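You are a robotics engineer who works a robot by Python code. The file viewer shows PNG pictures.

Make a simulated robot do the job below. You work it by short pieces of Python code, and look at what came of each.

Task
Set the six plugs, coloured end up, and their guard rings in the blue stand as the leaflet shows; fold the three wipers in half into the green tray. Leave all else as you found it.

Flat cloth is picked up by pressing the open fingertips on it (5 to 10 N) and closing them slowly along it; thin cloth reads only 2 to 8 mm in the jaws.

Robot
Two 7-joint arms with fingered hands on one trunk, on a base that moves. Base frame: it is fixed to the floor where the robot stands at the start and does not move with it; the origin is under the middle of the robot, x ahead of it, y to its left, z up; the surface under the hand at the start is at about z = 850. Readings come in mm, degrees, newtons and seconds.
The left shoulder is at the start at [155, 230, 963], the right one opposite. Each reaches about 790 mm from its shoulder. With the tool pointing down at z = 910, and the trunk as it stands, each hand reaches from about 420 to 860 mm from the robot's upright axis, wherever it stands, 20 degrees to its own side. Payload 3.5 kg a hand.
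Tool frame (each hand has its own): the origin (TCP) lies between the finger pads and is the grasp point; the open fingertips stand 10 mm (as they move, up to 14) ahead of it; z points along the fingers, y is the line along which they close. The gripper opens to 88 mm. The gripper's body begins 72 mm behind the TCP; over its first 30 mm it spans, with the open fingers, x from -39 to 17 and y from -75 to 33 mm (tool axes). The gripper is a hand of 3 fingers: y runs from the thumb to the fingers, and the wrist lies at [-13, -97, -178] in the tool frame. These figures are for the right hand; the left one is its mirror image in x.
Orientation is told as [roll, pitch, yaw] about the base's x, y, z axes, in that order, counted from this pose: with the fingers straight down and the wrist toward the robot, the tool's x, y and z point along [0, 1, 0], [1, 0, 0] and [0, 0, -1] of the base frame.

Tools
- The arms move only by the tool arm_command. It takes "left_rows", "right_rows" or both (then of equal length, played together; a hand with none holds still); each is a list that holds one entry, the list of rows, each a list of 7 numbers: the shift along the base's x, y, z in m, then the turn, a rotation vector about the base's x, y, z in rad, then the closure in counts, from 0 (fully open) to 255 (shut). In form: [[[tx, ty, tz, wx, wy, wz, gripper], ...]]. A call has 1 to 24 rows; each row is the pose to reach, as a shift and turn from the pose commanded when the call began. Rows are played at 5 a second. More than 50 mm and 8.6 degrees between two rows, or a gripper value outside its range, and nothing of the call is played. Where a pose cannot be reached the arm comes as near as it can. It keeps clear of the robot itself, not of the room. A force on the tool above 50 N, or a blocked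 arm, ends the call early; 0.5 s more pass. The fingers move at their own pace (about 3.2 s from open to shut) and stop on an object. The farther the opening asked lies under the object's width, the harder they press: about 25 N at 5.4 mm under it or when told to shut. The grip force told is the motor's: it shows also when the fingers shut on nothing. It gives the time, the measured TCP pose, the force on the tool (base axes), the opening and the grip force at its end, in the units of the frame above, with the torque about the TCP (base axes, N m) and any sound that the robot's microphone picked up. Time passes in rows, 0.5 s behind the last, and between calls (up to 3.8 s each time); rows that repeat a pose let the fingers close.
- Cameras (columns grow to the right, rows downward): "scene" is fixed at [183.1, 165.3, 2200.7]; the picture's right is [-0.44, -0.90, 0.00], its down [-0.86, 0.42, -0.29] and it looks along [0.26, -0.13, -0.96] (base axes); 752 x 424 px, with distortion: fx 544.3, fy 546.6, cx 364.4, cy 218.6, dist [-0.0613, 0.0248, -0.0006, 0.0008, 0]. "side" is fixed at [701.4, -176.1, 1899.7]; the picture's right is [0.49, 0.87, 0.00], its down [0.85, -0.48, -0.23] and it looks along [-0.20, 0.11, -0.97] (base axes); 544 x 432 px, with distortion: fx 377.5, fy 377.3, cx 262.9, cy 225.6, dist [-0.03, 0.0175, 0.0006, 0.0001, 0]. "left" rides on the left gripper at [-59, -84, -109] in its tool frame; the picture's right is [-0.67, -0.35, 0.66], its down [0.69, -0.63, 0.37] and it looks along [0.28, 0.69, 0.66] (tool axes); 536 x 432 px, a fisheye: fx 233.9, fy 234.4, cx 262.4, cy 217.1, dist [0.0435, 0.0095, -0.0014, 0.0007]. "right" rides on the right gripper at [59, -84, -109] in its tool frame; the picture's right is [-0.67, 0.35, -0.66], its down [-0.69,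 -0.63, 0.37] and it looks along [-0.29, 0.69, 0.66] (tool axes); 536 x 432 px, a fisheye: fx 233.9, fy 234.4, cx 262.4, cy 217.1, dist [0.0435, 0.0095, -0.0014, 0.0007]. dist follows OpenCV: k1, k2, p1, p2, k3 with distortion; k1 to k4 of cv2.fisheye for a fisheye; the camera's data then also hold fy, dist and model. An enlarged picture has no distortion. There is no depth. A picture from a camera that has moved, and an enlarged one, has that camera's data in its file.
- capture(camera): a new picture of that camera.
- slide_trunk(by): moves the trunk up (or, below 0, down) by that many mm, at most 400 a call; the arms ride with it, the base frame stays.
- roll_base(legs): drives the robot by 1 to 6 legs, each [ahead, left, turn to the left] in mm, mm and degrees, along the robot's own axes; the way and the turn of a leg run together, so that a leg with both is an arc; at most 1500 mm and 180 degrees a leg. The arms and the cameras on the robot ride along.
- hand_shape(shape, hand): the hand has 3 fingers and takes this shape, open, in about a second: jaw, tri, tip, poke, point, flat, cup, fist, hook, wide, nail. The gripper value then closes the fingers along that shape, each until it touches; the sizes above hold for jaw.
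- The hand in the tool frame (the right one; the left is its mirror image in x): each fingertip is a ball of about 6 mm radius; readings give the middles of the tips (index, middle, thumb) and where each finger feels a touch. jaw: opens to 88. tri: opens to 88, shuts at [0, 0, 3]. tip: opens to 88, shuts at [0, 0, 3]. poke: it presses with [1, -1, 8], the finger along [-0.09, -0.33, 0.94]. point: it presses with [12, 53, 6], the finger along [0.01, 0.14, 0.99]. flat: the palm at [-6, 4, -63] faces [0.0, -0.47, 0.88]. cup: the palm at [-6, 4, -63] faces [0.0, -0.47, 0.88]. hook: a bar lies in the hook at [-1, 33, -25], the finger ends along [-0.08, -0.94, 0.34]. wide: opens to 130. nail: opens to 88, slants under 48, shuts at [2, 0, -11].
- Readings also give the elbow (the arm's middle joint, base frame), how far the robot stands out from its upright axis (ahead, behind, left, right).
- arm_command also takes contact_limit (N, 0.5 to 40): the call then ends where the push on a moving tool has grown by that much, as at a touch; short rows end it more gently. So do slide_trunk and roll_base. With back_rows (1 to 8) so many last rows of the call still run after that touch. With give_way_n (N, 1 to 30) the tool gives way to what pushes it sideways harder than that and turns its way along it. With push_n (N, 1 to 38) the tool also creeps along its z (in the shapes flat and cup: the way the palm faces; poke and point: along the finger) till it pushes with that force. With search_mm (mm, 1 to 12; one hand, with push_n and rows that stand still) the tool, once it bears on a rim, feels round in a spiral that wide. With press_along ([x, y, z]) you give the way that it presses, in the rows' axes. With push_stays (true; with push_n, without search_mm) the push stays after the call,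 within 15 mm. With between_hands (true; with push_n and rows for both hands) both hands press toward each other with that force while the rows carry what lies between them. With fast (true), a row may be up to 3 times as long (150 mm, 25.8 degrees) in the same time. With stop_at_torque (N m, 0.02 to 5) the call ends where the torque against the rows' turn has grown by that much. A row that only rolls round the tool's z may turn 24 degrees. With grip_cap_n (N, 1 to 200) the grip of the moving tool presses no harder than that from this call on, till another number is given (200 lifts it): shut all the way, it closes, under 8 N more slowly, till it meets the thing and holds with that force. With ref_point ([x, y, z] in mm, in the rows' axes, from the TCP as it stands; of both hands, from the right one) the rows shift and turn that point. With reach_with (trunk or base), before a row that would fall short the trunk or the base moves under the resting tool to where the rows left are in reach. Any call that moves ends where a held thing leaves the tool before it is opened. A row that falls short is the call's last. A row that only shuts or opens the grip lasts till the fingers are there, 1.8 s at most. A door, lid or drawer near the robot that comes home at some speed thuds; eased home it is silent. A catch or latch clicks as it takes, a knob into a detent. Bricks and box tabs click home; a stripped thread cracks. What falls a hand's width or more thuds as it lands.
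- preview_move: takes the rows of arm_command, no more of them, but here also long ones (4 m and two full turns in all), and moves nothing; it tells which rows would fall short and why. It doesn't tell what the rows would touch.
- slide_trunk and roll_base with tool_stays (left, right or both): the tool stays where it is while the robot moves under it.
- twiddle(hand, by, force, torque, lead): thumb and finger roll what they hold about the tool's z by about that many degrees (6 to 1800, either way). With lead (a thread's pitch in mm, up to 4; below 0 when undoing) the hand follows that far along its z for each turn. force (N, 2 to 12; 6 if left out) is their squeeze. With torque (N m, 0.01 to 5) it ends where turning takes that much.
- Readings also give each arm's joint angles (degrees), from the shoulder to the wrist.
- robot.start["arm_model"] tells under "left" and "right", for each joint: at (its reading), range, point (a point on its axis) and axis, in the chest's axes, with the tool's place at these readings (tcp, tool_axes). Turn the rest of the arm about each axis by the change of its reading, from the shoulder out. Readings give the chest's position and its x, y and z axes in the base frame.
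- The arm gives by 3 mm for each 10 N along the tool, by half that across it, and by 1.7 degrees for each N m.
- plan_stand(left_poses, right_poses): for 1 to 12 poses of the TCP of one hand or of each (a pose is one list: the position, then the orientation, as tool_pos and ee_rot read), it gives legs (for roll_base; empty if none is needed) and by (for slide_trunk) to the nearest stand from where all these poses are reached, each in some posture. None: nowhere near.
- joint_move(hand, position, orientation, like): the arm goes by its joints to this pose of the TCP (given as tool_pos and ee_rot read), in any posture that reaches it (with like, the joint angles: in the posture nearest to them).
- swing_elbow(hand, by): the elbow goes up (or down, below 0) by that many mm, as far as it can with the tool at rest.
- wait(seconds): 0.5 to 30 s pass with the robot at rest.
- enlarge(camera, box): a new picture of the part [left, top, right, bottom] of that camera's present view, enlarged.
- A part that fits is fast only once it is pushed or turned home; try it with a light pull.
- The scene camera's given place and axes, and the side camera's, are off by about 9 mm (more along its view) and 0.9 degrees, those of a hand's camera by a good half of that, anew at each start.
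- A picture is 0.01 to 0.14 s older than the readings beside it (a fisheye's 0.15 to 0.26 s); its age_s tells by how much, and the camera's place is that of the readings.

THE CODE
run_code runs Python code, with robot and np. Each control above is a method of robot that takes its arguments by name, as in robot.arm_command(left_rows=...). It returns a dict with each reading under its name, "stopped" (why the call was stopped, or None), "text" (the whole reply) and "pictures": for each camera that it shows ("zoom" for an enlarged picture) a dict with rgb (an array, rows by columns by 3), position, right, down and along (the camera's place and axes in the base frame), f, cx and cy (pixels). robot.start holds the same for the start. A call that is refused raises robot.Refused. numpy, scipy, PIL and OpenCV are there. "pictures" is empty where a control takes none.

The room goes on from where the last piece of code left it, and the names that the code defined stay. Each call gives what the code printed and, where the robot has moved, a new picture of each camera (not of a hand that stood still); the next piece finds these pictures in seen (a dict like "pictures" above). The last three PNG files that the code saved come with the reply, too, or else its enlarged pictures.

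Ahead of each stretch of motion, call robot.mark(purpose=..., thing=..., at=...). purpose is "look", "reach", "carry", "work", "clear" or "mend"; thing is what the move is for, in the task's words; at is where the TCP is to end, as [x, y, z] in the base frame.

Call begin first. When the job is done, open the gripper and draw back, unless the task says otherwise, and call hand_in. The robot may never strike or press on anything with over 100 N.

Request:
begin()

```text
The code runs in /workdir/runs/start0.
time: 0.0
left_tool_pos: [423.9, 164.9, 1023.6]
left_ee_rot: [0.0, 0.0, 0.1]
left_force: [0.0, 0.0, 0.0]
left_torque: [0.0, 0.0, 0.0]
left_finger_gap: 87.7
left_finger_force: 0.1
left_shape: jaw
left_fingertips: [[-4.9, 49.4, 1.6], [9.0, 50.2, 3.1], [0.5, -50.3, 1.1]]
left_joint angles: [142.9, 84.0, -60.0, 130.6, 149.5, -126.2, 125.5]
left_elbow: [302.0, 449.0, 1111.0]
right_tool_pos: [512.9, -231.2, 1062.6]
right_ee_rot: [0.0, 0.0, 0.0]
right_force: [0.0, 0.0, 0.0]
right_torque: [0.0, 0.0, 0.0]
right_finger_gap: 87.6
right_finger_force: 0.1
right_shape: jaw
right_fingertips: [[4.8, 49.5, 1.4], [-9.5, 50.0, 3.2], [0.3, -50.5, 1.2]]
right_joint angles: [158.9, 89.4, -88.8, 111.3, -115.1, 110.8, -161.0]
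right_elbow: [268.0, -461.0, 1122.0]
trunk travel left (down, up): [-53.0, 401.0]
robot x, y, heading: [1.3, 1.3, 0.2]
stands out: [580.0, 250.0, 520.0, 530.0]
chest position: [97.7, -0.2, 951.3]
chest axes: [[0.9109, 0.0, -0.4126], [0.0, 1.0, 0.0002], [0.4126, -0.0002, 0.9109]]
at 0 s; pictures: scene, right, left, side
```

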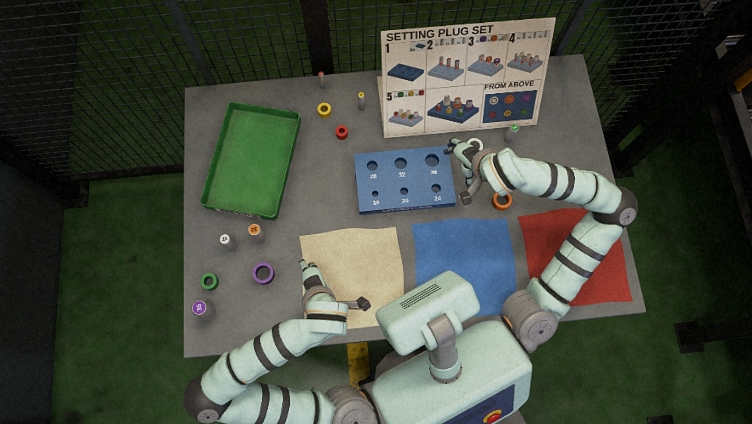

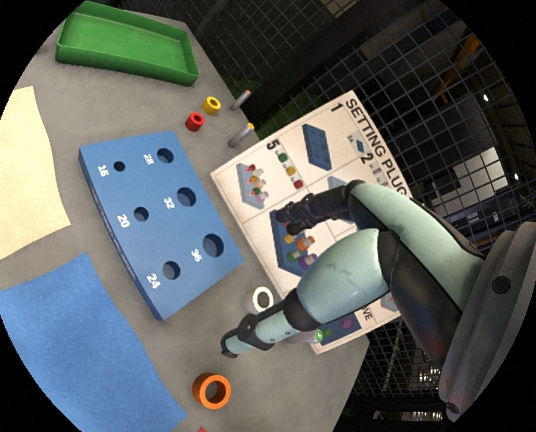

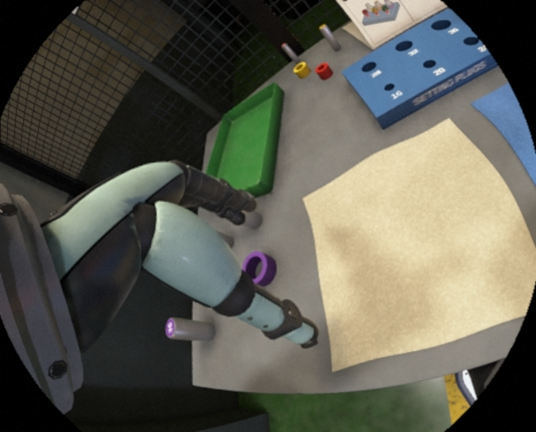

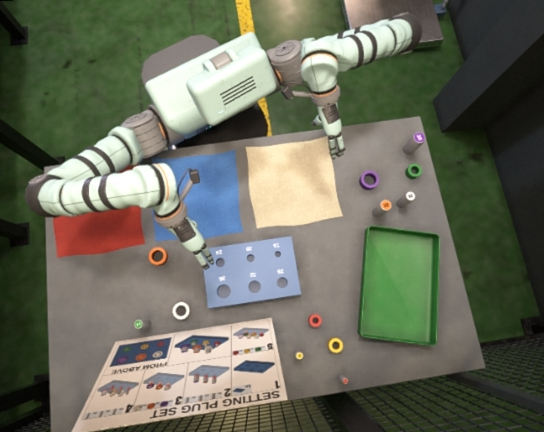

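```python
print(robot.start.keys())
for k,v in robot.start['pictures'].items():
    print(k,{a:(b if a!='rgb' else b.shape) for a,b in v.items()})
r=robot.enlarge(camera='scene',box=[375,10,565,145])
print({a:(b if a!='rgb' else b.shape) for a,b in r['pictures']['zoom'].items()})
print(robot.start['arm_model'])
```

```text
dict_keys(['stopped', 'text', 'time', 'left_tool_pos', 'left_ee_rot', 'left_force', 'left_torque', 'left_finger_gap', 'left_finger_force', 'left_shape', 'left_fingertips', 'left_joint angles', 'left_elbow', 'right_tool_pos', 'right_ee_rot', 'right_force', 'right_torque', 'right_finger_gap', 'right_finger_force', 'right_shape', 'right_fingertips', 'right_joint angles', 'right_elbow', 'trunk travel left (down, up)', 'robot x, y, heading', 'stands out', 'chest position', 'chest axes', 'pictures', 'arm_model'])
scene {'position': array([ 183.1,  165.3, 2200.7]), 'right': array([-0.4363, -0.8998,  0.    ]), 'down': array([-0.8616,  0.4177, -0.2884]), 'along': array([ 0.2595, -0.1258, -0.9575]), 'f': 544.3, 'cx': 364.4, 'cy': 218.6, 'fy': 546.6, 'dist': array([-0.0613,  0.0248, -0.0006,  0.0008,  0.    ]), 'model': 'radial', 'age_s': 0.095, 'rgb': (424, 752, 3)}
right {'position': array([ 428. , -172.8, 1170.2]), 'right': array([ 0.3483, -0.6699,  0.6557]), 'down': array([-0.6296, -0.6855, -0.3658]), 'along': array([ 0.6945, -0.2854, -0.6604]), 'f': 233.9, 'cx': 262.4, 'cy': 217.1, 'fy': 234.4, 'dist': array([ 0.0435,  0.0095, -0.0014,  0.0007]), 'model': 'fisheye', 'age_s': 0.236, 'rgb': (432, 536, 3)}
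left {'position': array([ 340.4,  105.5, 1134.2]), 'right': array([-0.3476, -0.6704, -0.6555]), 'down': array([-0.6301,  0.6848, -0.3661]), 'along': array([ 0.6943,  0.2858, -0.6605]), 'f': 233.9, 'cx': 262.4, 'cy': 217.1, 'fy': 234.4, 'dist': array([ 0.0435,  0.0095, -0.0014,  0.0007]), 'model': 'fisheye', 'age_s': 0.184, 'rgb': (432, 536, 3)}
side {'position': array([ 701.4, -176.1, 1899.7]), 'right': array([0.4922, 0.8705, 0.    ]), 'down': array([ 0.8479, -0.4794, -0.2262]), 'along': array([-0.1969,  0.1113, -0.9741]), 'f': 377.5, 'cx': 262.9, 'cy': 225.6, 'fy': 377.3, 'dist': array([-0.03  ,  0.0175,  0.0006,  0.0001,  0.    ]), 'model': 'radial', 'age_s': 0.107, 'rgb': (432, 544, 3)}
{'position': array([ 183.1,  165.3, 2200.7]), 'right': array([-0.4363, -0.8998,  0.    ]), 'down': array([-0.8616,  0.4177, -0.2884]), 'along': array([ 0.2595, -0.1258, -0.9575]), 'f': 1667.4, 'cx': 48.1, 'cy': 645.4, 'age_s': 0.095, 'rgb': (421, 752, 3)}
{'left': {'at': [142.92, 83.95, -59.97, 130.64, 149.48, -126.23, 125.49], 'range': [[-66.0, 170.0], [-23.0, 147.0], [-147.0, 147.0], [2.0, 144.0], [-164.0, 164.0], [-164.0, 164.0], [-172.0, 172.0]], 'point': [[35.4, 173.2, -0.1], [47.3, 230.0, 34.1], [68.5, 300.9, 85.9], [120.4, 448.9, 229.6], [118.3, 366.2, 278.1], [99.8, 177.9, 322.7], [148.2, 177.9, 296.5]], 'axis': [[0.0013, -0.9554, -0.2954], [-0.8004, -0.178, 0.5724], [-0.2353, -0.7849, -0.5732], [0.9689, -0.1429, -0.2022], [0.095, 0.9687, -0.2292], [-0.7758, 0.5019, -0.3825], [-0.8796, -0.0003, 0.4758]], 'slides': [False, False, False, False, False, False, False], 'tcp': [261.9, 165.2, 201.3], 'tool_axes': [[-0.0008, 1.0, -0.0007], [0.9093, 0.001, 0.4161], [0.4161, -0.0003, -0.9093]]}, 'right': {'at': [158.86, 89.35, -88.78, 111.3, -115.14, 110.82, -160.96], 'range': [[-66.0, 170.0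], [-23.0, 147.0], [-147.0, 147.0], [2.0, 144.0], [-164.0, 164.0], [-164.0, 164.0], [-172.0, 172.0]], 'point': [[35.4, -172.9, -0.1], [42.4, -228.9, 36.7], [52.2, -303.4, 86.8], [84.2, -461.2, 225.9], [114.1, -402.6, 295.8], [164.4, -243.5, 395.4], [212.8, -243.5, 369.2]], 'axis': [[-0.0014, -0.9553, 0.2957], [0.9343, -0.1067, -0.3403], [0.1079, -0.8249, 0.5549], [-0.9413, 0.0949, 0.3241], [0.2589, 0.8188, 0.5123], [0.3058, 0.8185, -0.4864], [0.8795, -0.0003, -0.4759]], 'slides': [False, False, False, False, False, False, False], 'tcp': [326.5, -230.8, 274.0], 'tool_axes': [[0.0004, 1.0, 0.0001], [0.9093, -0.0004, 0.416], [0.416, -0.0001, -0.9094]]}}
at 0 s; pictures: 002_zoom.png
```

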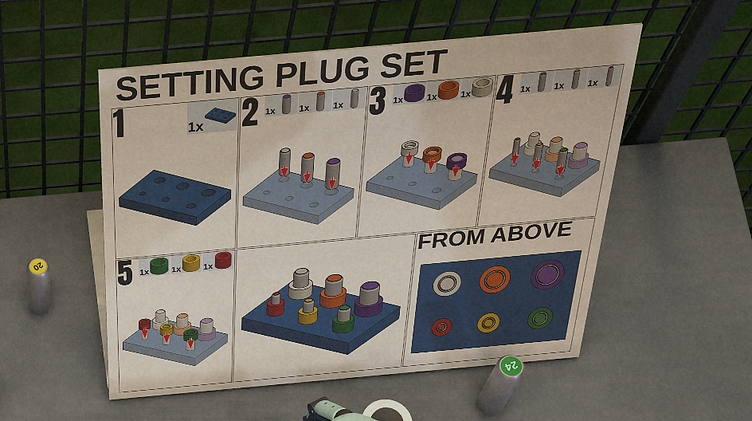

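```python
robot.enlarge(camera='scene',box=[420,25,555,85])
robot.enlarge(camera='scene',box=[380,75,545,140])
robot.enlarge(camera='scene',box=[345,135,465,220])
```

```text
at 0 s; pictures: 003_zoom.png, 004_zoom.png, 005_zoom.png
```

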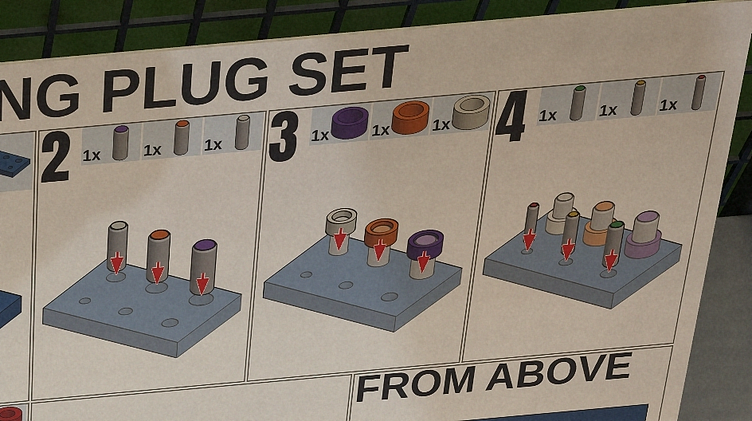

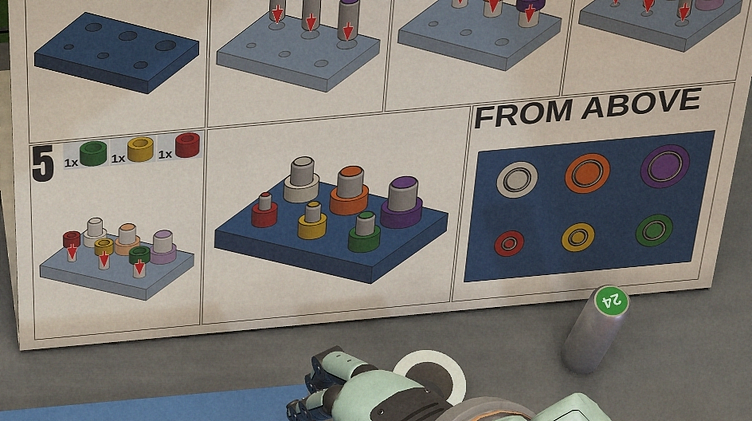

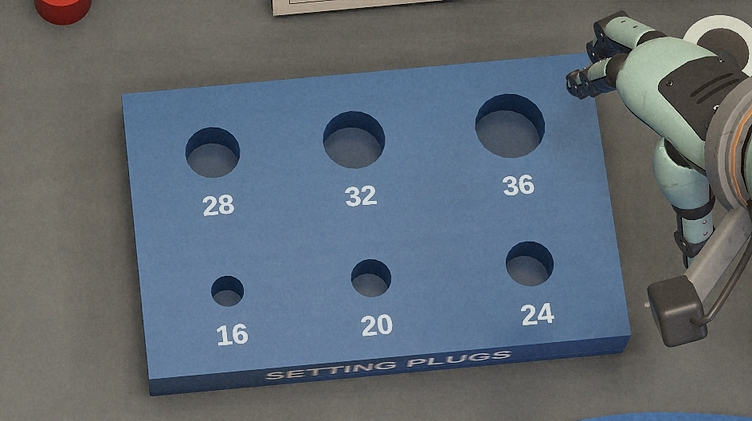

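```python
Z={}
def zoom(name,cam,box):
    r=robot.enlarge(camera=cam,box=box); Z[name]=r['pictures']['zoom']; return Z[name]
zoom('sc_left','scene',[170,215,320,325])
zoom('sc_back','scene',[290,65,400,145])
zoom('sd_left','side',[345,120,445,225])
```

```text
at 0 s; pictures: 006_zoom.png, 007_zoom.png, 008_zoom.png
```

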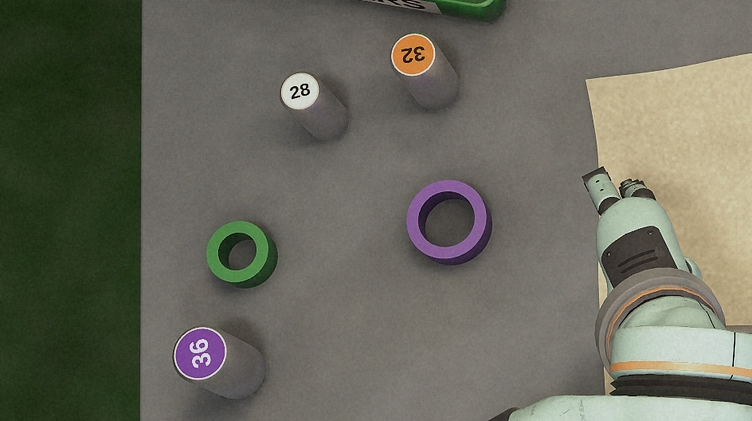

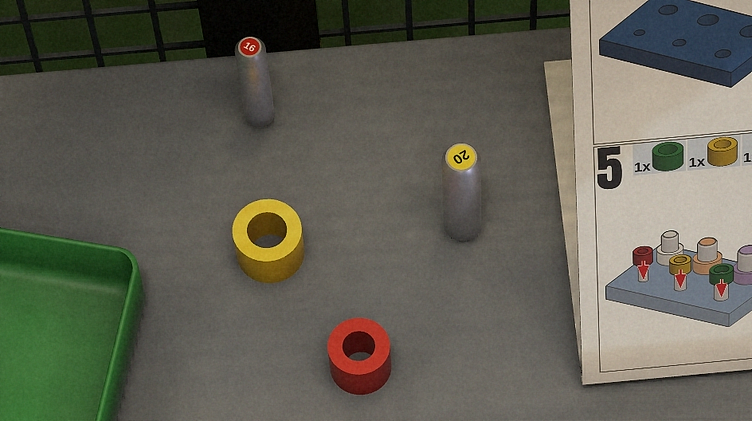

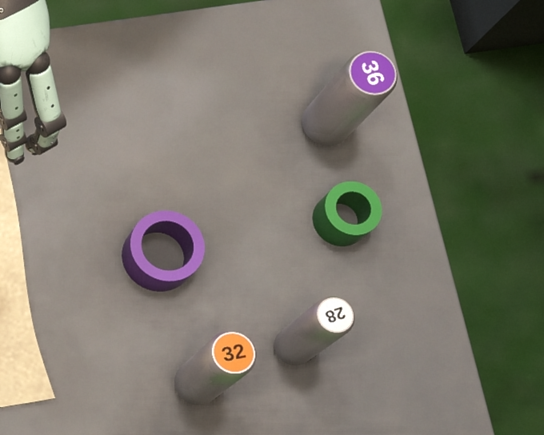

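```python
zoom('sd_stand','side',[195,225,315,320])
zoom('sd_back','side',[275,305,375,395])
zoom('sd_right','side',[115,235,220,340])
```

```text
at 0 s; pictures: 009_zoom.png, 010_zoom.png, 011_zoom.png
```

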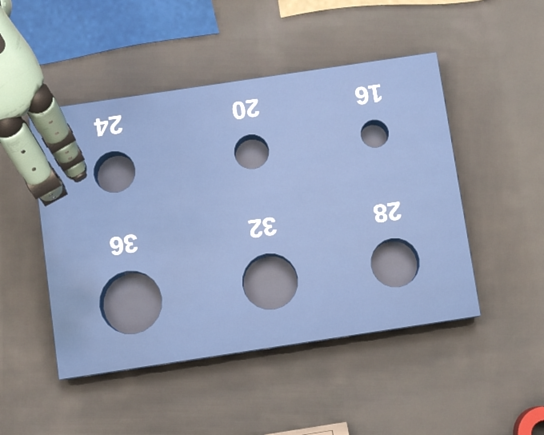

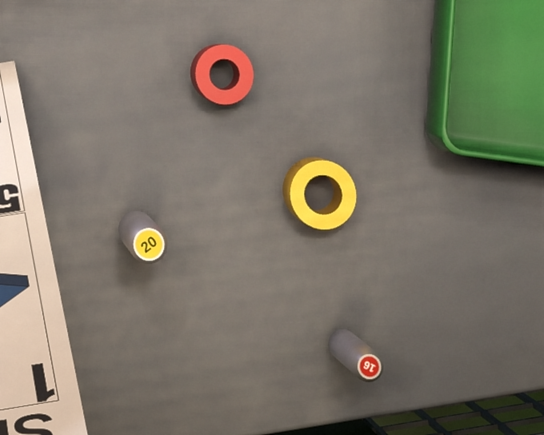

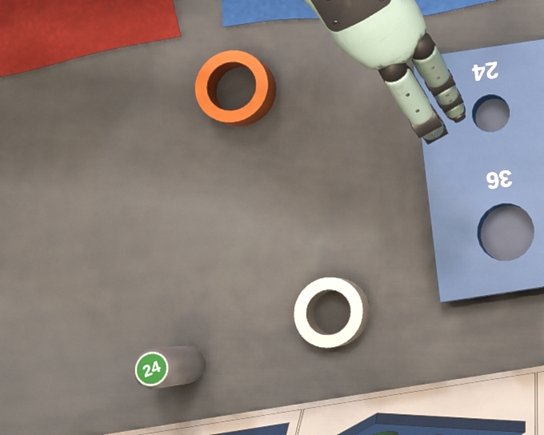

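```python
zoom('sc_tray','scene',[180,90,330,230])
zoom('sd_tray','side',[345,215,455,355])
zoom('sc_right','scene',[440,110,570,220])
```

```text
at 0 s; pictures: 012_zoom.png, 013_zoom.png, 014_zoom.png
```

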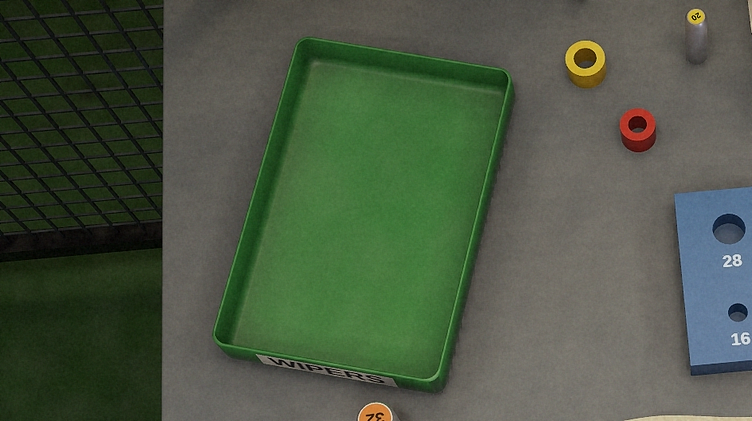

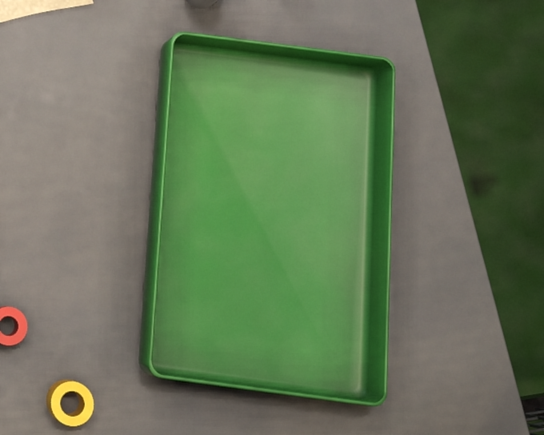

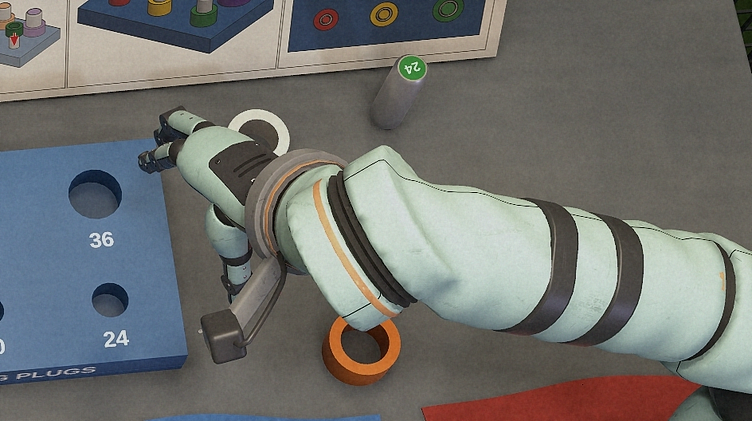

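```python
zoom('r_stand','right',[60,110,260,330])
zoom('l_stand','left',[270,0,500,140])
zoom('sd_wip','side',[40,120,360,270])
for k in Z: print(k, Z[k]['rgb'].shape, Z[k]['f'],Z[k]['cx'],Z[k]['cy'],Z[k]['along'])
```

```text
sc_left (421, 752, 3) 2068.2 833.7 13.5 [ 0.2595 -0.1258 -0.9575]
sc_back (421, 752, 3) 2847.0 478.1 804.4 [ 0.2595 -0.1258 -0.9575]
sd_left (435, 544, 3) 1549.7 -273.5 437.5 [-0.1969  0.1113 -0.9741]
sd_stand (435, 544, 3) 1707.8 307.7 4.7 [-0.1969  0.1113 -0.9741]
sd_back (435, 544, 3) 1803.1 -26.6 -379.8 [-0.1969  0.1113 -0.9741]
sd_right (435, 544, 3) 1554.6 666.7 -38.9 [-0.1969  0.1113 -0.9741]
sc_tray (421, 752, 3) 1625.9 705.7 386.3 [ 0.2595 -0.1258 -0.9575]
sd_tray (435, 544, 3) 1164.1 -153.5 32.9 [-0.1969  0.1113 -0.9741]
sc_right (421, 752, 3) 2069.8 -162.6 415.0 [ 0.2595 -0.1258 -0.9575]
r_stand (536, 536, 3) 409.1 518.1 259.4 [ 0.6945 -0.2854 -0.6604]
l_stand (536, 536, 3) 253.9 -8.6 544.3 [ 0.6943  0.2858 -0.6605]
sd_wip (435, 544, 3) 636.2 379.6 269.9 [-0.1969  0.1113 -0.9741]
at 0 s; pictures: 015_zoom.png, 016_zoom.png, 017_zoom.png
```

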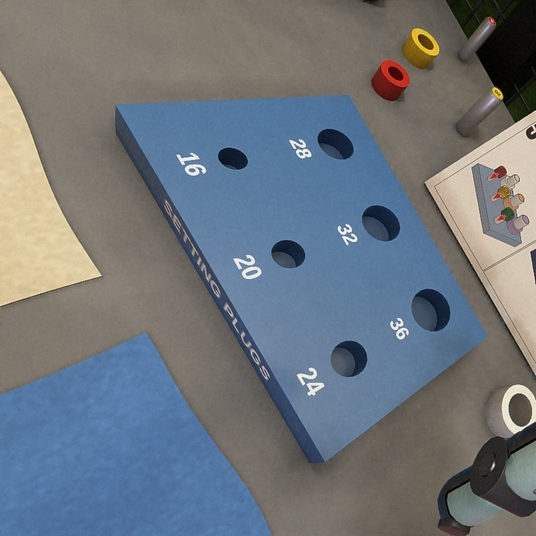

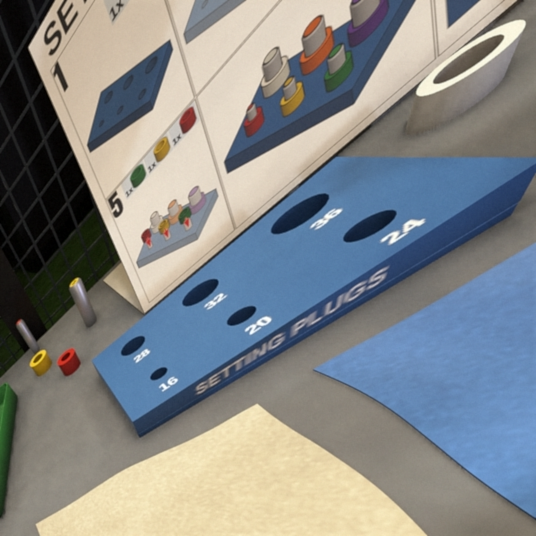

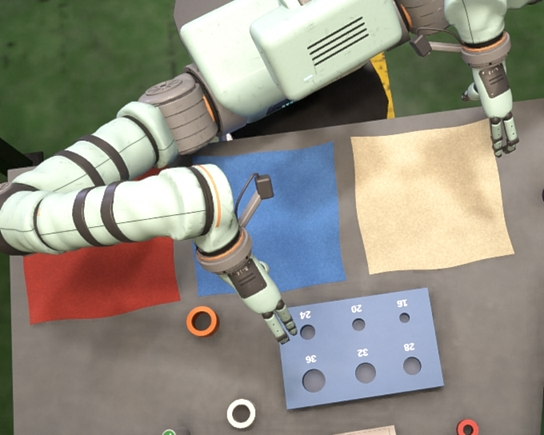

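```python
import cv2, pickle
from scipy.spatial.transform import Rotation as Ro
from scipy.optimize import least_squares
from PIL import Image
np.set_printoptions(precision=2,suppress=True,linewidth=160)
zoom('sc_stand','scene',[345,135,465,220])
def Rcam(c): return np.array([c['right'],c['down'],c['along']],float)
def ray(c,uv):
    u,v=uv
    m=c.get('model')
    fy=c.get('fy',c['f'])
    if m is None or 'dist' not in c:
        x=(u-c['cx'])/c['f']; y=(v-c['cy'])/fy
    else:
        K=np.array([[c['f'],0,c['cx']],[0,fy,c['cy']],[0,0,1]])
        p=np.array([[[u,v]]],float)
        if m=='fisheye':
            xd=(u-c['cx'])/c['f']; yd=(v-c['cy'])/fy; td=np.hypot(xd,yd); k=c['dist']; t=td
            for i in range(20): t=td/(1+k[0]*t**2+k[1]*t**4+k[2]*t**6+k[3]*t**8)
            d=np.array([np.sin(t)*xd/max(td,1e-9),np.sin(t)*yd/max(td,1e-9),np.cos(t)])
            return Rcam(c).T@d
        x,y=cv2.undistortPoints(p,K,np.array(c['dist'],float))[0,0]
    d=Rcam(c).T@np.array([x,y,1.]); return d/np.linalg.norm(d)
def proj(c,P):
    P=np.asarray(P,float); q=(P-c['position'])@Rcam(c).T
    fy=c.get('fy',c['f']); m=c.get('model')
    if m=='fisheye':
        r=np.hypot(q[...,0],q[...,1]); t=np.arctan2(r,q[...,2]); k=c['dist']
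        td=t*(1+k[0]*t**2+k[1]*t**4+k[2]*t**6+k[3]*t**8)
        x=q[...,0]/np.maximum(r,1e-9)*td; y=q[...,1]/np.maximum(r,1e-9)*td
    else:
        x=q[...,0]/q[...,2]; y=q[...,1]/q[...,2]
        if m=='radial':
            k1,k2,p1,p2,k3=c['dist']; r2=x*x+y*y; s=1+k1*r2+k2*r2*r2+k3*r2**3
            x,y=x*s+2*p1*x*y+p2*(r2+2*x*x), y*s+p1*(r2+2*y*y)+2*p2*x*y
    return np.stack([c['f']*x+c['cx'],fy*y+c['cy']],-1)
def onz(c,uv,z):
    d=ray(c,uv); return c['position']+d*(z-c['position'][2])/d[2]
def tri(obs):
    A=np.zeros((3,3)); b=np.zeros(3)
    for c,uv in obs:
        d=ray(c,uv); M=np.eye(3)-np.outer(d,d); A+=M; b+=M@c['position']
    P=np.linalg.solve(A,b)
    return P,[round(float(np.linalg.norm(np.cross(P-c['position'],ray(c,uv)))),1) for c,uv in obs]
OB={
'h28':[('sc_stand',(212.5,152)),('sd_stand',(395,262.5)),('r_stand',(335.5,144)),('l_stand',(133.5,346))],
'h32':[('sc_stand',(354,139.5)),('sd_stand',(270,281)),('r_stand',(381,223)),('l_stand',(200.5,293))],
'h36':[('sc_stand',(510,125.5)),('sd_stand',(130.5,302)),('r_stand',(431,310)),('l_stand',(300,214))],
'h16':[('sc_stand',(227.5,291)),('sd_stand',(374.5,133.5)),('r_stand',(232.5,158.5)),('l_stand',(159,374))],
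'h20':[('sc_stand',(371,278)),('sd_stand',(251.5,151.5)),('r_stand',(288,254)),('l_stand',(242,315.5))],
'h24':[('sc_stand',(529.5,263.5)),('sd_stand',(114.5,172)),('r_stand',(349,358.5)),('l_stand',(370,226))],
'cBL':[('sc_stand',(122,94)),('sd_stand',(480,315)),('r_stand',(351,95.5)),('l_stand',(93,364))],
'cFL':[('sc_stand',(148.5,379)),('sd_stand',(436.5,53)),('r_stand',(115,105)),('l_stand',(133,423))],
'cFR':[('sc_stand',(631,334.5)),('r_stand',(326,460))],
'cBR':[('sd_stand',(59,379)),('r_stand',(486,336)),('l_stand',(336,156))],
'p36':[('sc_left',(199.5,352.5)),('sd_left',(372.5,73))],
'p32':[('sc_left',(413,54)),('sd_left',(233.5,352.5))],
'p28':[('sc_left',(300,91)),('sd_left',(335.5,315))],
'p24':[('sc_right',(412,68)),('sd_right',(151.5,369))],
'p20':[('sc_back',(461,156.5)),('sd_back',(149,244.5)),('r_stand',(496.5,93.5))],
'p16':[('sc_back',(250,46.5)),('sd_back',(369.5,366.5)),('r_stand',(491.5,22))],
'r36':[('sc_left',(447,219)),('sd_left',(167.5,246))],
'r24':[('sc_left',(238,251.5)),('sd_left',(353.5,208))],
'r20':[('sc_back',(267,230)),('sd_back',(323.5,195)),('r_stand',(425,41.5))],
'r16':[('sc_back',(359,346)),('sd_back',(224.5,74.5)),('r_stand',(395,73.5))],
'r32':[('sc_right',(364.5,343)),('sd_right',(231.5,86.5))],
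'r28':[('sc_right',(258.5,138)),('sd_right',(328.5,312.5)),('l_stand',(472,56))],
}
for k,o in OB.items():
    print(k,*tri([(Z[n],uv) for n,uv in o]))
```

```text
h28 [659.65 -95.32 892.64] [8.5, 3.2, 10.2, 2.5]
h32 [ 632.46 -163.49  894.59] [7.4, 2.2, 9.4, 1.9]
h36 [ 602.56 -238.5   897.02] [6.1, 0.7, 7.6, 1.8]
h16 [588.76 -67.87 892.29] [8.4, 4.0, 10.4, 3.4]
h20 [ 561.66 -136.37  894.85] [7.7, 3.0, 9.8, 2.8]
h24 [ 532.16 -211.4   897.4 ] [6.5, 1.6, 8.1, 2.5]
cBL [711.48 -67.67 888.52] [8.6, 4.5, 12.0, 0.5]
cFL [565.36 -10.85 889.44] [8.5, 4.9, 10.3, 4.3]
cFR [ 539.88 -326.75  593.85] [0.3, 0.3]
cBR [ 621.17 -295.45  897.93] [1.6, 3.7, 3.1]
p36 [500.91 440.82 932.44] [0.5, 0.5]
p32 [619.16 250.61 930.62] [1.3, 1.3]
p28 [630.09 325.43 925.04] [0.9, 0.9]
p24 [ 574.67 -455.21  939.75] [2.4, 2.4]
p20 [ 837.11 -150.46  927.6 ] [8.0, 3.0, 10.2]
p16 [944.19 -83.29 922.59] [9.1, 3.8, 12.0]
r36 [526.48 277.84 873.83] [0.5, 0.5]
r24 [566.72 408.57 871.24] [0.3, 0.3]
r20 [868.84 -53.83 880.45] [8.7, 3.4, 11.3]
r16 [788.61 -67.96 880.45] [8.0, 3.7, 11.0]
r32 [ 430.07 -349.33  885.39] [1.8, 1.8]
r28 [ 591.03 -356.84  892.75] [2.8, 2.3, 0.8]
at 0 s; pictures: 018_zoom.png
```

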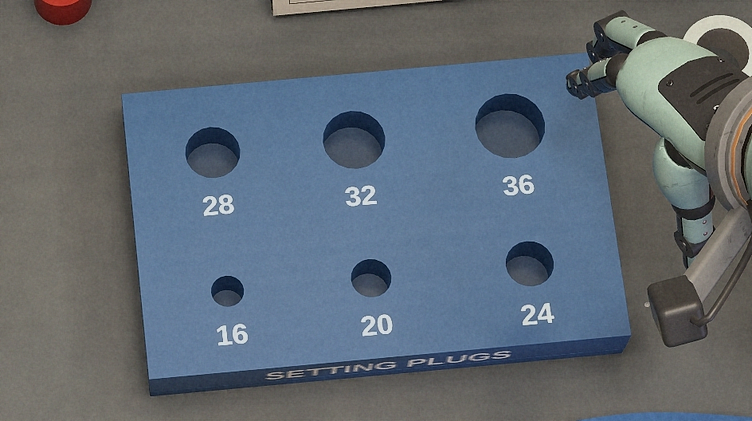

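```python
S0=robot.start['pictures']
for n,uv in dict(FL=(185,357),FR=(645,313),BL=(185,88),BR=(583,55)).items(): print(n,onz(S0['scene'],uv,850))
for n,uv in dict(y1=(300,235),y2=(396,227),y3=(404,290),b1=(413,223),b2=(508,217),b3=(517,313),r1=(518,214),r3=(633,301),r4=(535,308)).items(): print(n,onz(S0['scene'],uv,850))
zoom('l_left','left',[150,200,350,390])
zoom('r_right','right',[170,270,340,425])
zoom('l_back','left',[270,10,400,110])
```

```text
FL [424.46 533.49 850.  ]
FR [  21.98 -536.07  850.  ]
BL [1115.02  276.5   850.  ]
BR [ 715.9  -794.71  850.  ]
y1 [581.95 155.99 850.  ]
y2 [493.31 -75.68 850.  ]
y3 [339.18 -20.22 850.  ]
b1 [ 483.67 -120.09  850.  ]
b2 [ 389.91 -350.38  850.  ]
b3 [ 165.23 -246.15  850.  ]
r1 [ 385.5  -378.15  850.  ]
r3 [  60.73 -525.29  850.  ]
r4 [ 156.   -292.85  850.  ]
at 0 s; pictures: 019_zoom.png, 020_zoom.png, 021_zoom.png
```

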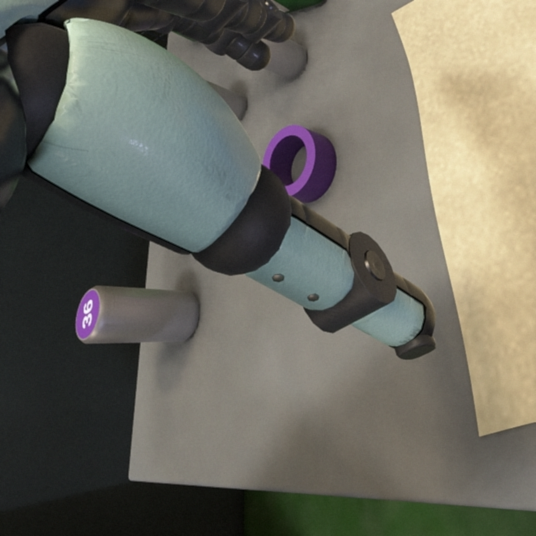

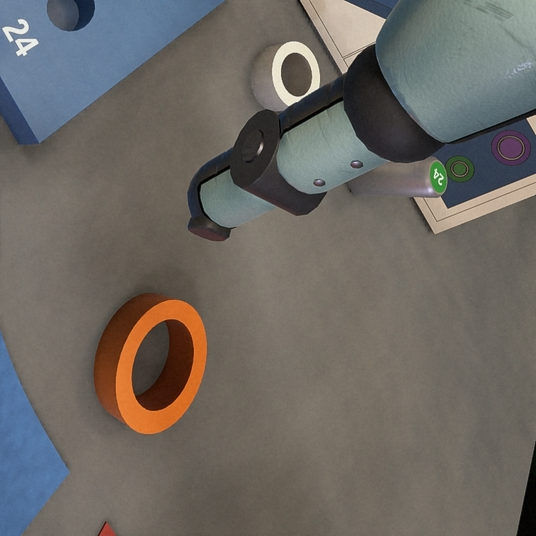

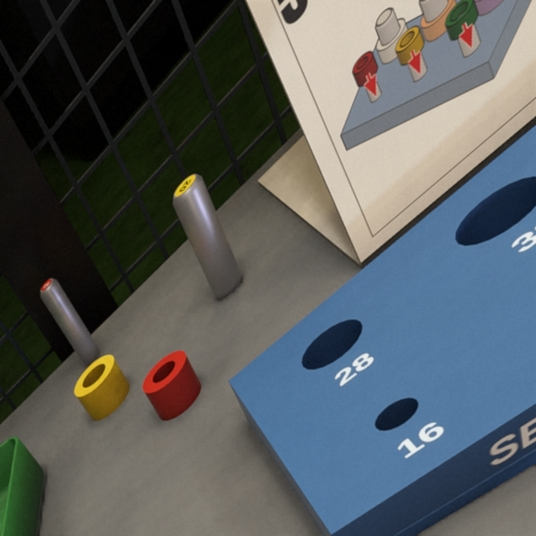

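```python
CAMOF={}
def camname(n): return {'sc':'scene','sd':'side','r':'right','l':'left'}[n.split('_')[0]]
for c,n in (('scene','sc_0'),('side','sd_0'),('right','r_0'),('left','l_0')): Z[n]=S0[c]
CORR={c:np.zeros(6) for c in ('scene','side','right','left')}
def corr(c,x):
    R=Rcam(c); d=dict(c); d['position']=np.array(c['position'],float)+R.T@x[:3]
    R2=Ro.from_rotvec(np.radians(x[3:])).as_matrix()@R
    d['right'],d['down'],d['along']=R2; return d
def C(n): return corr(Z[n],CORR[camname(n)])
OB['cFR']=[('sc_stand',(631,334.5)),('r_stand',(326,460)),('r_right',(40,143))]
OB['p36'].append(('l_left',(87.5,314)))
OB['p24'].append(('r_right',(438.5,177)))
OB['r32'].append(('r_right',(162,366)))
OB['r28'].append(('r_right',(296,74)))
OB['p20'].append(('l_back',(185,185)));OB['p16'].append(('l_back',(47,285.5)))
OB['r20'].append(('l_back',(94.5,374)));OB['r16'].append(('l_back',(164.5,372)))
OB['h28'].append(('l_back',(332,344)));OB['h16'].append(('l_back',(396.5,414)))
OB['ty1']=[('sc_left',(585.5,79.5)),('sd_left',(54.5,398.5)),('l_left',(391.5,13.5))]
OB['ty2']=[('sd_stand',(281,17)),('r_stand',(101.5,276)),('l_stand',(257,404))]
OB['tb1']=[('sd_stand',(218.5,33)),('r_stand',(146.5,332)),('l_stand',(313.5,370))]
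OB['tb2']=[('sd_right',(223.5,26)),('r_right',(69,470))]
OB['tr1']=[('sd_right',(180.5,36.5)),('r_right',(106,521)),('sc_right',(422.5,407.5))]
OB['ty4']=[('l_left',(479.5,436)),('sd_wip',(487.5,122))]
OB['tLf']=[('sc_back',(583,383.5)),('r_stand',(424.5,183.5)),('l_back',(360,265))]
def group(k): return {'h':'s','c':'s','p':'p','r':'r','t':'t'}.get(k[0],'f')
PT={}
def BA(verbose=True,zt_sig=5):
    global PT,ZG
    ks=list(OB); cams=list(CORR); G=['s','p','r','t']
    x0=np.concatenate([np.concatenate([CORR[c] for c in cams])]+[PT[k] if k in PT else tri([(C(n),uv) for n,uv,*_ in OB[k]])[0] for k in ks]+[np.array([880,930,875,851.])])
    def res(x,det=False):
        cx={c:x[6*i:6*i+6] for i,c in enumerate(cams)}; cc={}; r=[]; D={}
        zg=dict(zip(G,x[-4:]))
        for i,k in enumerate(ks):
            P=x[24+3*i:27+3*i]
            for n,uv,*s in OB[k]:
                if n not in cc: cc[n]=corr(Z[n],cx[camname(n)])
                e=proj(cc[n],P)-uv; sg=s[0] if s else 1.0
                mm=np.linalg.norm(P-cc[n]['position'])/cc[n]['f']
                sg=np.hypot(sg*0.7,(0.4 if n[0] in 'rl' else 0.1)/mm)
                r+=list(e/sg); D[k,n]=e*mm
            g=group(k)
            if g in zg: r.append((P[2]-zg[g])/(1.5 if g=='t' else 0.2))
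        for c in cams:
            s=np.array([5,5,9,.6,.6,.6]) if c in('scene','side') else np.array([3,3,5,.35,.35,.35])
            r+=list(cx[c]/s)
        r.append((zg['t']-851)/zt_sig)
        return D if det else np.array(r)
    s=least_squares(res,x0,loss='soft_l1',f_scale=2,x_scale='jac')
    for i,c in enumerate(cams): CORR[c]=s.x[6*i:6*i+6]
    PT={k:s.x[24+3*i:27+3*i] for i,k in enumerate(ks)}; ZG=dict(zip(G,s.x[-4:]))
    cov=np.linalg.pinv(s.jac.T@s.jac); sd=np.sqrt(np.diag(cov))
    if verbose:
        D=res(s.x,True)
        for c in cams: print(c,CORR[c])
        print(ZG,'cost',s.cost)
        for i,k in enumerate(ks): print(k,PT[k],'sd',sd[24+3*i:27+3*i],{n:round(float(np.linalg.norm(D[k,n])),1) for n,*_ in OB[k]})
BA()
```

```text
scene [ 1.78  5.97  2.35 -0.96 -0.05 -0.82]
side [-1.71  6.51 -7.19  0.55 -0.14 -0.2 ]
right [ 0.84 -5.48 -3.16 -0.11 -0.4   0.08]
left [ 6.24  2.1   4.15 -0.6   0.8   0.42]
{'s': np.float64(888.27242169978), 'p': np.float64(932.5152976925874), 'r': np.float64(883.684918224988), 't': np.float64(858.9057880944727)} cost 116.5857184960662
h28 [ 673.11 -100.75  888.36] sd [3.63 2.78 3.7 ] {'sc_stand': 0.2, 'sd_stand': 0.2, 'r_stand': 0.8, 'l_stand': 1.3, 'l_back': 0.7}
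h32 [ 646.02 -170.17  888.3 ] sd [3.56 2.88 3.7 ] {'sc_stand': 0.3, 'sd_stand': 0.3, 'r_stand': 0.3, 'l_stand': 0.6}
h36 [ 616.05 -247.36  888.31] sd [3.52 3.08 3.7 ] {'sc_stand': 0.2, 'sd_stand': 0.3, 'r_stand': 0.3, 'l_stand': 0.2}
h16 [600.47 -72.36 888.25] sd [3.36 2.64 3.69] {'sc_stand': 0.0, 'sd_stand': 0.3, 'r_stand': 0.5, 'l_stand': 1.0, 'l_back': 0.2}
h20 [ 573.46 -141.93  888.25] sd [3.31 2.73 3.7 ] {'sc_stand': 0.0, 'sd_stand': 0.2, 'r_stand': 0.1, 'l_stand': 0.4}
h24 [ 543.77 -218.88  888.19] sd [3.28 2.92 3.7 ] {'sc_stand': 0.2, 'sd_stand': 0.1, 'r_stand': 0.6, 'l_stand': 1.4}
cBL [724.39 -72.87 888.28] sd [3.84 2.83 3.7 ] {'sc_stand': 0.2, 'sd_stand': 0.4, 'r_stand': 2.7, 'l_stand': 6.9}
cFL [576.02 -14.65 888.17] sd [3.29 2.59 3.7 ] {'sc_stand': 0.1, 'sd_stand': 0.9, 'r_stand': 0.4, 'l_stand': 2.5}
cFR [ 486.17 -246.91  888.27] sd [3.19 2.98 3.7 ] {'sc_stand': 0.2, 'r_stand': 0.9, 'r_right': 0.6}
cBR [ 634.41 -304.08  888.35] sd [3.64 3.31 3.7 ] {'sd_stand': 0.3, 'r_stand': 0.6, 'l_stand': 4.3}
p36 [519.9  432.13 932.71] sd [3.64 3.86 3.56] {'sc_left': 1.0, 'sd_left': 2.7, 'l_left': 2.1}
p32 [636.08 241.   932.6 ] sd [3.68 3.13 3.56] {'sc_left': 1.3, 'sd_left': 1.5}
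p28 [646.83 314.16 932.52] sd [3.78 3.42 3.56] {'sc_left': 0.1, 'sd_left': 0.1}
p24 [ 585.82 -469.61  932.58] sd [3.71 4.02 3.56] {'sc_right': 0.3, 'sd_right': 0.4, 'r_right': 1.3}
p20 [ 850.23 -157.39  932.45] sd [4.39 3.19 3.56] {'sc_back': 0.0, 'sd_back': 0.1, 'r_stand': 1.4, 'l_back': 0.2}
p16 [955.8  -90.18 932.16] sd [4.96 3.35 3.57] {'sc_back': 0.4, 'sd_back': 0.6, 'r_stand': 3.9, 'l_back': 4.0}
r36 [543.42 266.95 883.61] sd [3.49 3.16 3.76] {'sc_left': 1.0, 'sd_left': 1.4}
r24 [584.26 395.58 883.61] sd [3.81 3.77 3.76] {'sc_left': 1.0, 'sd_left': 1.7}
r20 [882.66 -60.98 883.84] sd [4.61 3.15 3.76] {'sc_back': 0.1, 'sd_back': 0.2, 'r_stand': 1.8, 'l_back': 2.6}
r16 [801.69 -74.41 883.7 ] sd [4.19 2.98 3.75] {'sc_back': 0.1, 'sd_back': 0.1, 'r_stand': 0.7, 'l_back': 0.3}
r32 [ 440.89 -358.71  883.63] sd [3.29 3.45 3.76] {'sc_right': 0.6, 'sd_right': 1.8, 'r_right': 0.6}
r28 [ 603.71 -370.54  883.73] sd [3.63 3.57 3.75] {'sc_right': 0.1, 'sd_right': 0.7, 'l_stand': 1.5, 'r_right': 0.6}
ty1 [595.35 147.54 858.11] sd [3.5  2.83 3.92] {'sc_left': 0.5, 'sd_left': 0.1, 'l_left': 0.9}
ty2 [505.34 -83.27 859.16] sd [3.17 2.61 3.88] {'sd_stand': 0.3, 'r_stand': 0.3, 'l_stand': 0.9}
tb1 [ 495.06 -121.86  858.48] sd [3.15 2.66 3.88] {'sd_stand': 0.7, 'r_stand': 0.3, 'l_stand': 1.1}
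tb2 [ 397.   -349.96  859.8 ] sd [3.29 3.46 4.  ] {'sd_right': 0.8, 'r_right': 0.4}
tr1 [ 388.16 -378.89  858.49] sd [3.32 3.56 3.94] {'sd_right': 0.3, 'r_right': 0.4, 'sc_right': 0.3}
ty4 [362.96 237.3  857.51] sd [3.18 3.21 4.17] {'l_left': 0.3, 'sd_wip': 4.3}
tLf [ 740.74 -172.02  862.53] sd [4.   3.07 3.9 ] {'sc_back': 0.4, 'r_stand': 0.4, 'l_back': 1.9}
at 0 s; pictures: none, as the robot has not moved
```

```python
def group(k): return {'h':'s','c':'s','t':'t'}.get(k[0],'f') if k!='tLf' else 'f'
OB['cBL']=OB['cBL'][:3]; OB['cBR']=OB['cBR'][:2]; OB['cFL']=OB['cFL'][:3]
BA()
```

```text
scene [ 2.02 -2.75  0.26 -0.38 -0.08 -0.72]
side [-3.9   6.32 -6.24  0.33 -0.2  -0.15]
right [-1.5  -4.59 -3.84  0.2  -0.03  0.23]
left [4.47 2.62 0.93 0.1  0.43 0.01]
{'s': np.float64(885.2770005846338), 'p': np.float64(738.0697949382753), 'r': np.float64(544.1096548792157), 't': np.float64(856.6382045617943)} cost 37.29138847093781
h28 [668.7  -99.16 885.27] sd [3.6  2.75 3.44] {'sc_stand': 0.2, 'sd_stand': 0.0, 'r_stand': 0.4, 'l_stand': 1.5, 'l_back': 0.2}
h32 [ 641.65 -168.79  885.26] sd [3.53 2.84 3.44] {'sc_stand': 0.2, 'sd_stand': 0.1, 'r_stand': 0.1, 'l_stand': 1.1}
h36 [ 611.74 -246.12  885.27] sd [3.49 3.03 3.44] {'sc_stand': 0.2, 'sd_stand': 0.2, 'r_stand': 0.2, 'l_stand': 0.6}
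h16 [596.13 -70.98 885.31] sd [3.34 2.63 3.44] {'sc_stand': 0.0, 'sd_stand': 0.1, 'r_stand': 0.5, 'l_stand': 0.6, 'l_back': 0.4}
h20 [ 569.08 -140.73  885.3 ] sd [3.3  2.71 3.44] {'sc_stand': 0.1, 'sd_stand': 0.1, 'r_stand': 0.2, 'l_stand': 0.7}
h24 [ 539.35 -217.96  885.28] sd [3.28 2.88 3.44] {'sc_stand': 0.1, 'sd_stand': 0.1, 'r_stand': 0.2, 'l_stand': 0.6}
cBL [720.03 -71.35 885.29] sd [3.79 2.81 3.44] {'sc_stand': 0.2, 'sd_stand': 0.2, 'r_stand': 2.2}
cFL [571.71 -13.19 885.24] sd [3.27 2.61 3.44] {'sc_stand': 0.1, 'sd_stand': 0.5, 'r_stand': 0.4}
cFR [ 481.97 -246.06  885.27] sd [3.19 2.94 3.44] {'sc_stand': 0.2, 'r_stand': 1.0, 'r_right': 0.5}
cBR [ 629.91 -303.06  885.26] sd [3.61 3.24 3.44] {'sd_stand': 0.2, 'r_stand': 0.9}
p36 [514.21 432.47 937.6 ] sd [3.54 3.81 3.48] {'sc_left': 0.3, 'sd_left': 0.3, 'l_left': 0.1}
p32 [630.89 241.88 935.81] sd [3.53 3.1  3.51] {'sc_left': 0.1, 'sd_left': 0.1}
p28 [642.27 316.18 931.34] sd [3.67 3.39 3.57] {'sc_left': 0.1, 'sd_left': 0.1}
p24 [ 581.84 -468.31  930.77] sd [3.66 3.86 3.43] {'sc_right': 0.4, 'sd_right': 0.1, 'r_right': 0.5}
p20 [ 847.16 -156.07  926.01] sd [4.28 3.1  3.44] {'sc_back': 0.2, 'sd_back': 0.1, 'r_stand': 0.6, 'l_back': 0.3}
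p16 [954.56 -88.67 921.77] sd [4.81 3.25 3.56] {'sc_back': 0.3, 'sd_back': 0.3, 'r_stand': 0.7, 'l_back': 0.5}
r36 [538.91 269.96 877.87] sd [3.42 3.18 3.82] {'sc_left': 0.3, 'sd_left': 0.3}
r24 [579.98 399.48 877.58] sd [3.71 3.76 3.92] {'sc_left': 0.3, 'sd_left': 0.3}
r20 [878.61 -59.1  879.16] sd [4.48 3.09 3.67] {'sc_back': 0.3, 'sd_back': 0.3, 'r_stand': 0.9, 'l_back': 1.0}
r16 [797.86 -72.69 878.42] sd [4.1  2.94 3.59] {'sc_back': 0.1, 'sd_back': 0.1, 'r_stand': 0.6, 'l_back': 0.3}
r32 [ 436.71 -359.17  878.57] sd [3.31 3.39 3.7 ] {'sc_right': 0.7, 'sd_right': 0.6, 'r_right': 1.0}
r28 [ 599.52 -369.51  880.31] sd [3.61 3.47 3.56] {'sc_right': 0.1, 'sd_right': 0.4, 'l_stand': 1.1, 'r_right': 0.6}
ty1 [590.55 149.64 856.03] sd [3.46 2.87 3.65] {'sc_left': 0.4, 'sd_left': 0.1, 'l_left': 0.4}
ty2 [500.62 -82.03 857.29] sd [3.18 2.61 3.6 ] {'sd_stand': 0.2, 'r_stand': 0.3, 'l_stand': 0.8}
tb1 [ 490.3  -120.72  856.77] sd [3.18 2.66 3.59] {'sd_stand': 0.5, 'r_stand': 0.3, 'l_stand': 0.6}
tb2 [ 392.37 -349.18  857.74] sd [3.31 3.39 3.74] {'sd_right': 0.7, 'r_right': 0.4}
tr1 [ 383.52 -378.18  856.51] sd [3.34 3.48 3.67] {'sd_right': 0.2, 'r_right': 0.3, 'sc_right': 0.4}
ty4 [357.23 241.6  855.99] sd [3.19 3.28 3.85] {'l_left': 0.4, 'sd_wip': 5.5}
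tLf [ 736.47 -170.36  857.95] sd [3.93 3.02 3.69] {'sc_back': 0.5, 'r_stand': 0.7, 'l_back': 1.6}
at 0 s; pictures: none, as the robot has not moved
```

```python
zoom('sd_base','side',[120,20,320,180])
zoom('sc_base','scene',[300,260,600,424])
zoom('l_base','left',[380,300,536,432])
def Rtool(rpy):
    R0=np.array([[0,1,0],[1,0,0],[0,0,-1.]]).T
    return Ro.from_euler('xyz',rpy,degrees=True).as_matrix()@R0
ST=robot.start
def rowto(hand,pos,rpy,g=0,st=None):
    st=st or ST
    d=(np.array(pos)-st[hand+'_tool_pos'])/1000
    w=Ro.from_matrix(Rtool(rpy)@Rtool(st[hand+'_ee_rot']).T).as_rotvec()
    return [*map(float,d),*map(float,w),g]
def prev(hand,pos,rpy):
    r=robot.preview_move(**{hand+'_rows':[[rowto(hand,pos,rpy)]]}); return r
for h,p,o in [('left',(514,432,920),(0,0,10)),('left',(612,-246,930),(0,0,-40)),('left',(955,-89,910),(0,0,-20)),('right',(955,-89,910),(0,0,10)),('right',(847,-156,910),(0,0,10)),('right',(879,-59,865),(0,0,10)),('left',(879,-59,865),(0,0,-20))]:
    print(h,p,o,prev(h,p,o)['text'])
print(robot.plan_stand(left_poses=[[955,-89,910,0,0,-20]]))
print(robot.plan_stand(right_poses=[[955,-89,910,0,0,10]]))
```

```text
left (514, 432, 920) (0, 0, 10) every row is in reach
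left fingertips at the last pose, as now bent (base frame): [[562.0, 436.0, 919.0], [561.0, 450.0, 918.0], [464.0, 423.0, 920.0]]
left (612, -246, 930) (0, 0, -40) left hand would fall short: row 1 (row 1: the arm would meet the robot's body; short by 36.0 mm and 3.0 degrees; no clear posture reaches the last pose from here; it does with the base 0.0 mm ahead and -100.0 to the left; it does with the tool turned by [-10.0, -11.0, 0.0] degrees about the base axes; with reach_with the robot looks for a place from which the rows are in reach)
left fingertips at the last pose, as now bent (base frame): [[645.0, -281.0, 929.0], [655.0, -271.0, 928.0], [573.0, -214.0, 930.0]]
left (955, -89, 910) (0, 0, -20) left hand would fall short: row 1 (row 1: the arm is stretched; short by 200.0 mm and 7.0 degrees; no clear posture reaches the last pose from here; it does with the base 300.0 mm ahead and 0.0 to the left; with reach_with the robot looks for a place from which the rows are in reach)
left fingertips at the last pose, as now bent (base frame): [[998.0, -110.0, 909.0], [1004.0, -98.0, 908.0], [907.0, -72.0, 910.0]]
right (955, -89, 910) (0, 0, 10) right hand would fall short: row 1 (row 1: joint 7 at its end (1 is at the shoulder); short by 212.0 mm and 4.0 degrees; no clear posture reaches the last pose from here; it does with the base 200.0 mm ahead and 0.0 to the left; with reach_with the robot looks for a place from which the rows are in reach)
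right fingertips at the last pose, as now bent (base frame): [[1001.0, -75.0, 910.0], [1005.0, -89.0, 909.0], [905.0, -98.0, 911.0]]
right (847, -156, 910) (0, 0, 10) right hand would fall short: row 1 (row 1: joint 7 at its end (1 is at the shoulder); short by 91.0 mm and 2.0 degrees; no clear posture reaches the last pose from here; it does with the base 100.0 mm ahead and 0.0 to the left; it does with the tool turned by [5.0, -30.0, 0.0] degrees about the base axes; with reach_with the robot looks for a place from which the rows are in reach)
right fingertips at the last pose, as now bent (base frame): [[893.0, -142.0, 910.0], [897.0, -156.0, 909.0], [797.0, -165.0, 911.0]]
right (879, -59, 865) (0, 0, 10) right hand would fall short: row 1 (row 1: joint 7 at its end (1 is at the shoulder); short by 100.0 mm and 2.0 degrees; no clear posture reaches the last pose from here; it does with the base 200.0 mm ahead and 0.0 to the left; with reach_with the robot looks for a place from which the rows are in reach)
right fingertips at the last pose, as now bent (base frame): [[925.0, -45.0, 865.0], [929.0, -59.0, 864.0], [829.0, -68.0, 866.0]]
left (879, -59, 865) (0, 0, -20) left hand would fall short: row 1 (row 1: the arm is stretched; short by 106.0 mm and 4.0 degrees; no clear posture reaches the last pose from here; it does with the base 200.0 mm ahead and 0.0 to the left; with reach_with the robot looks for a place from which the rows are in reach)
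left fingertips at the last pose, as now bent (base frame): [[922.0, -80.0, 864.0], [928.0, -68.0, 863.0], [831.0, -42.0, 865.0]]
{'stopped': None, 'text': 'legs: [[150.0, 75.0, 0.0], [0.0, 0.0, -60.0]]\nby: 100.0', 'legs': [[150.0, 75.0, 0.0], [0.0, 0.0, -60.0]], 'by': 100.0, 'pictures': {}}
{'stopped': None, 'text': 'legs: [[150.0, 150.0, 0.0], [0.0, 0.0, 30.0]]\nby: 100.0', 'legs': [[150.0, 150.0, 0.0], [0.0, 0.0, 30.0]], 'by': 100.0, 'pictures': {}}
at 0 s; pictures: scene, side, 022_zoom.png, 023_zoom.png, 024_zoom.png
```

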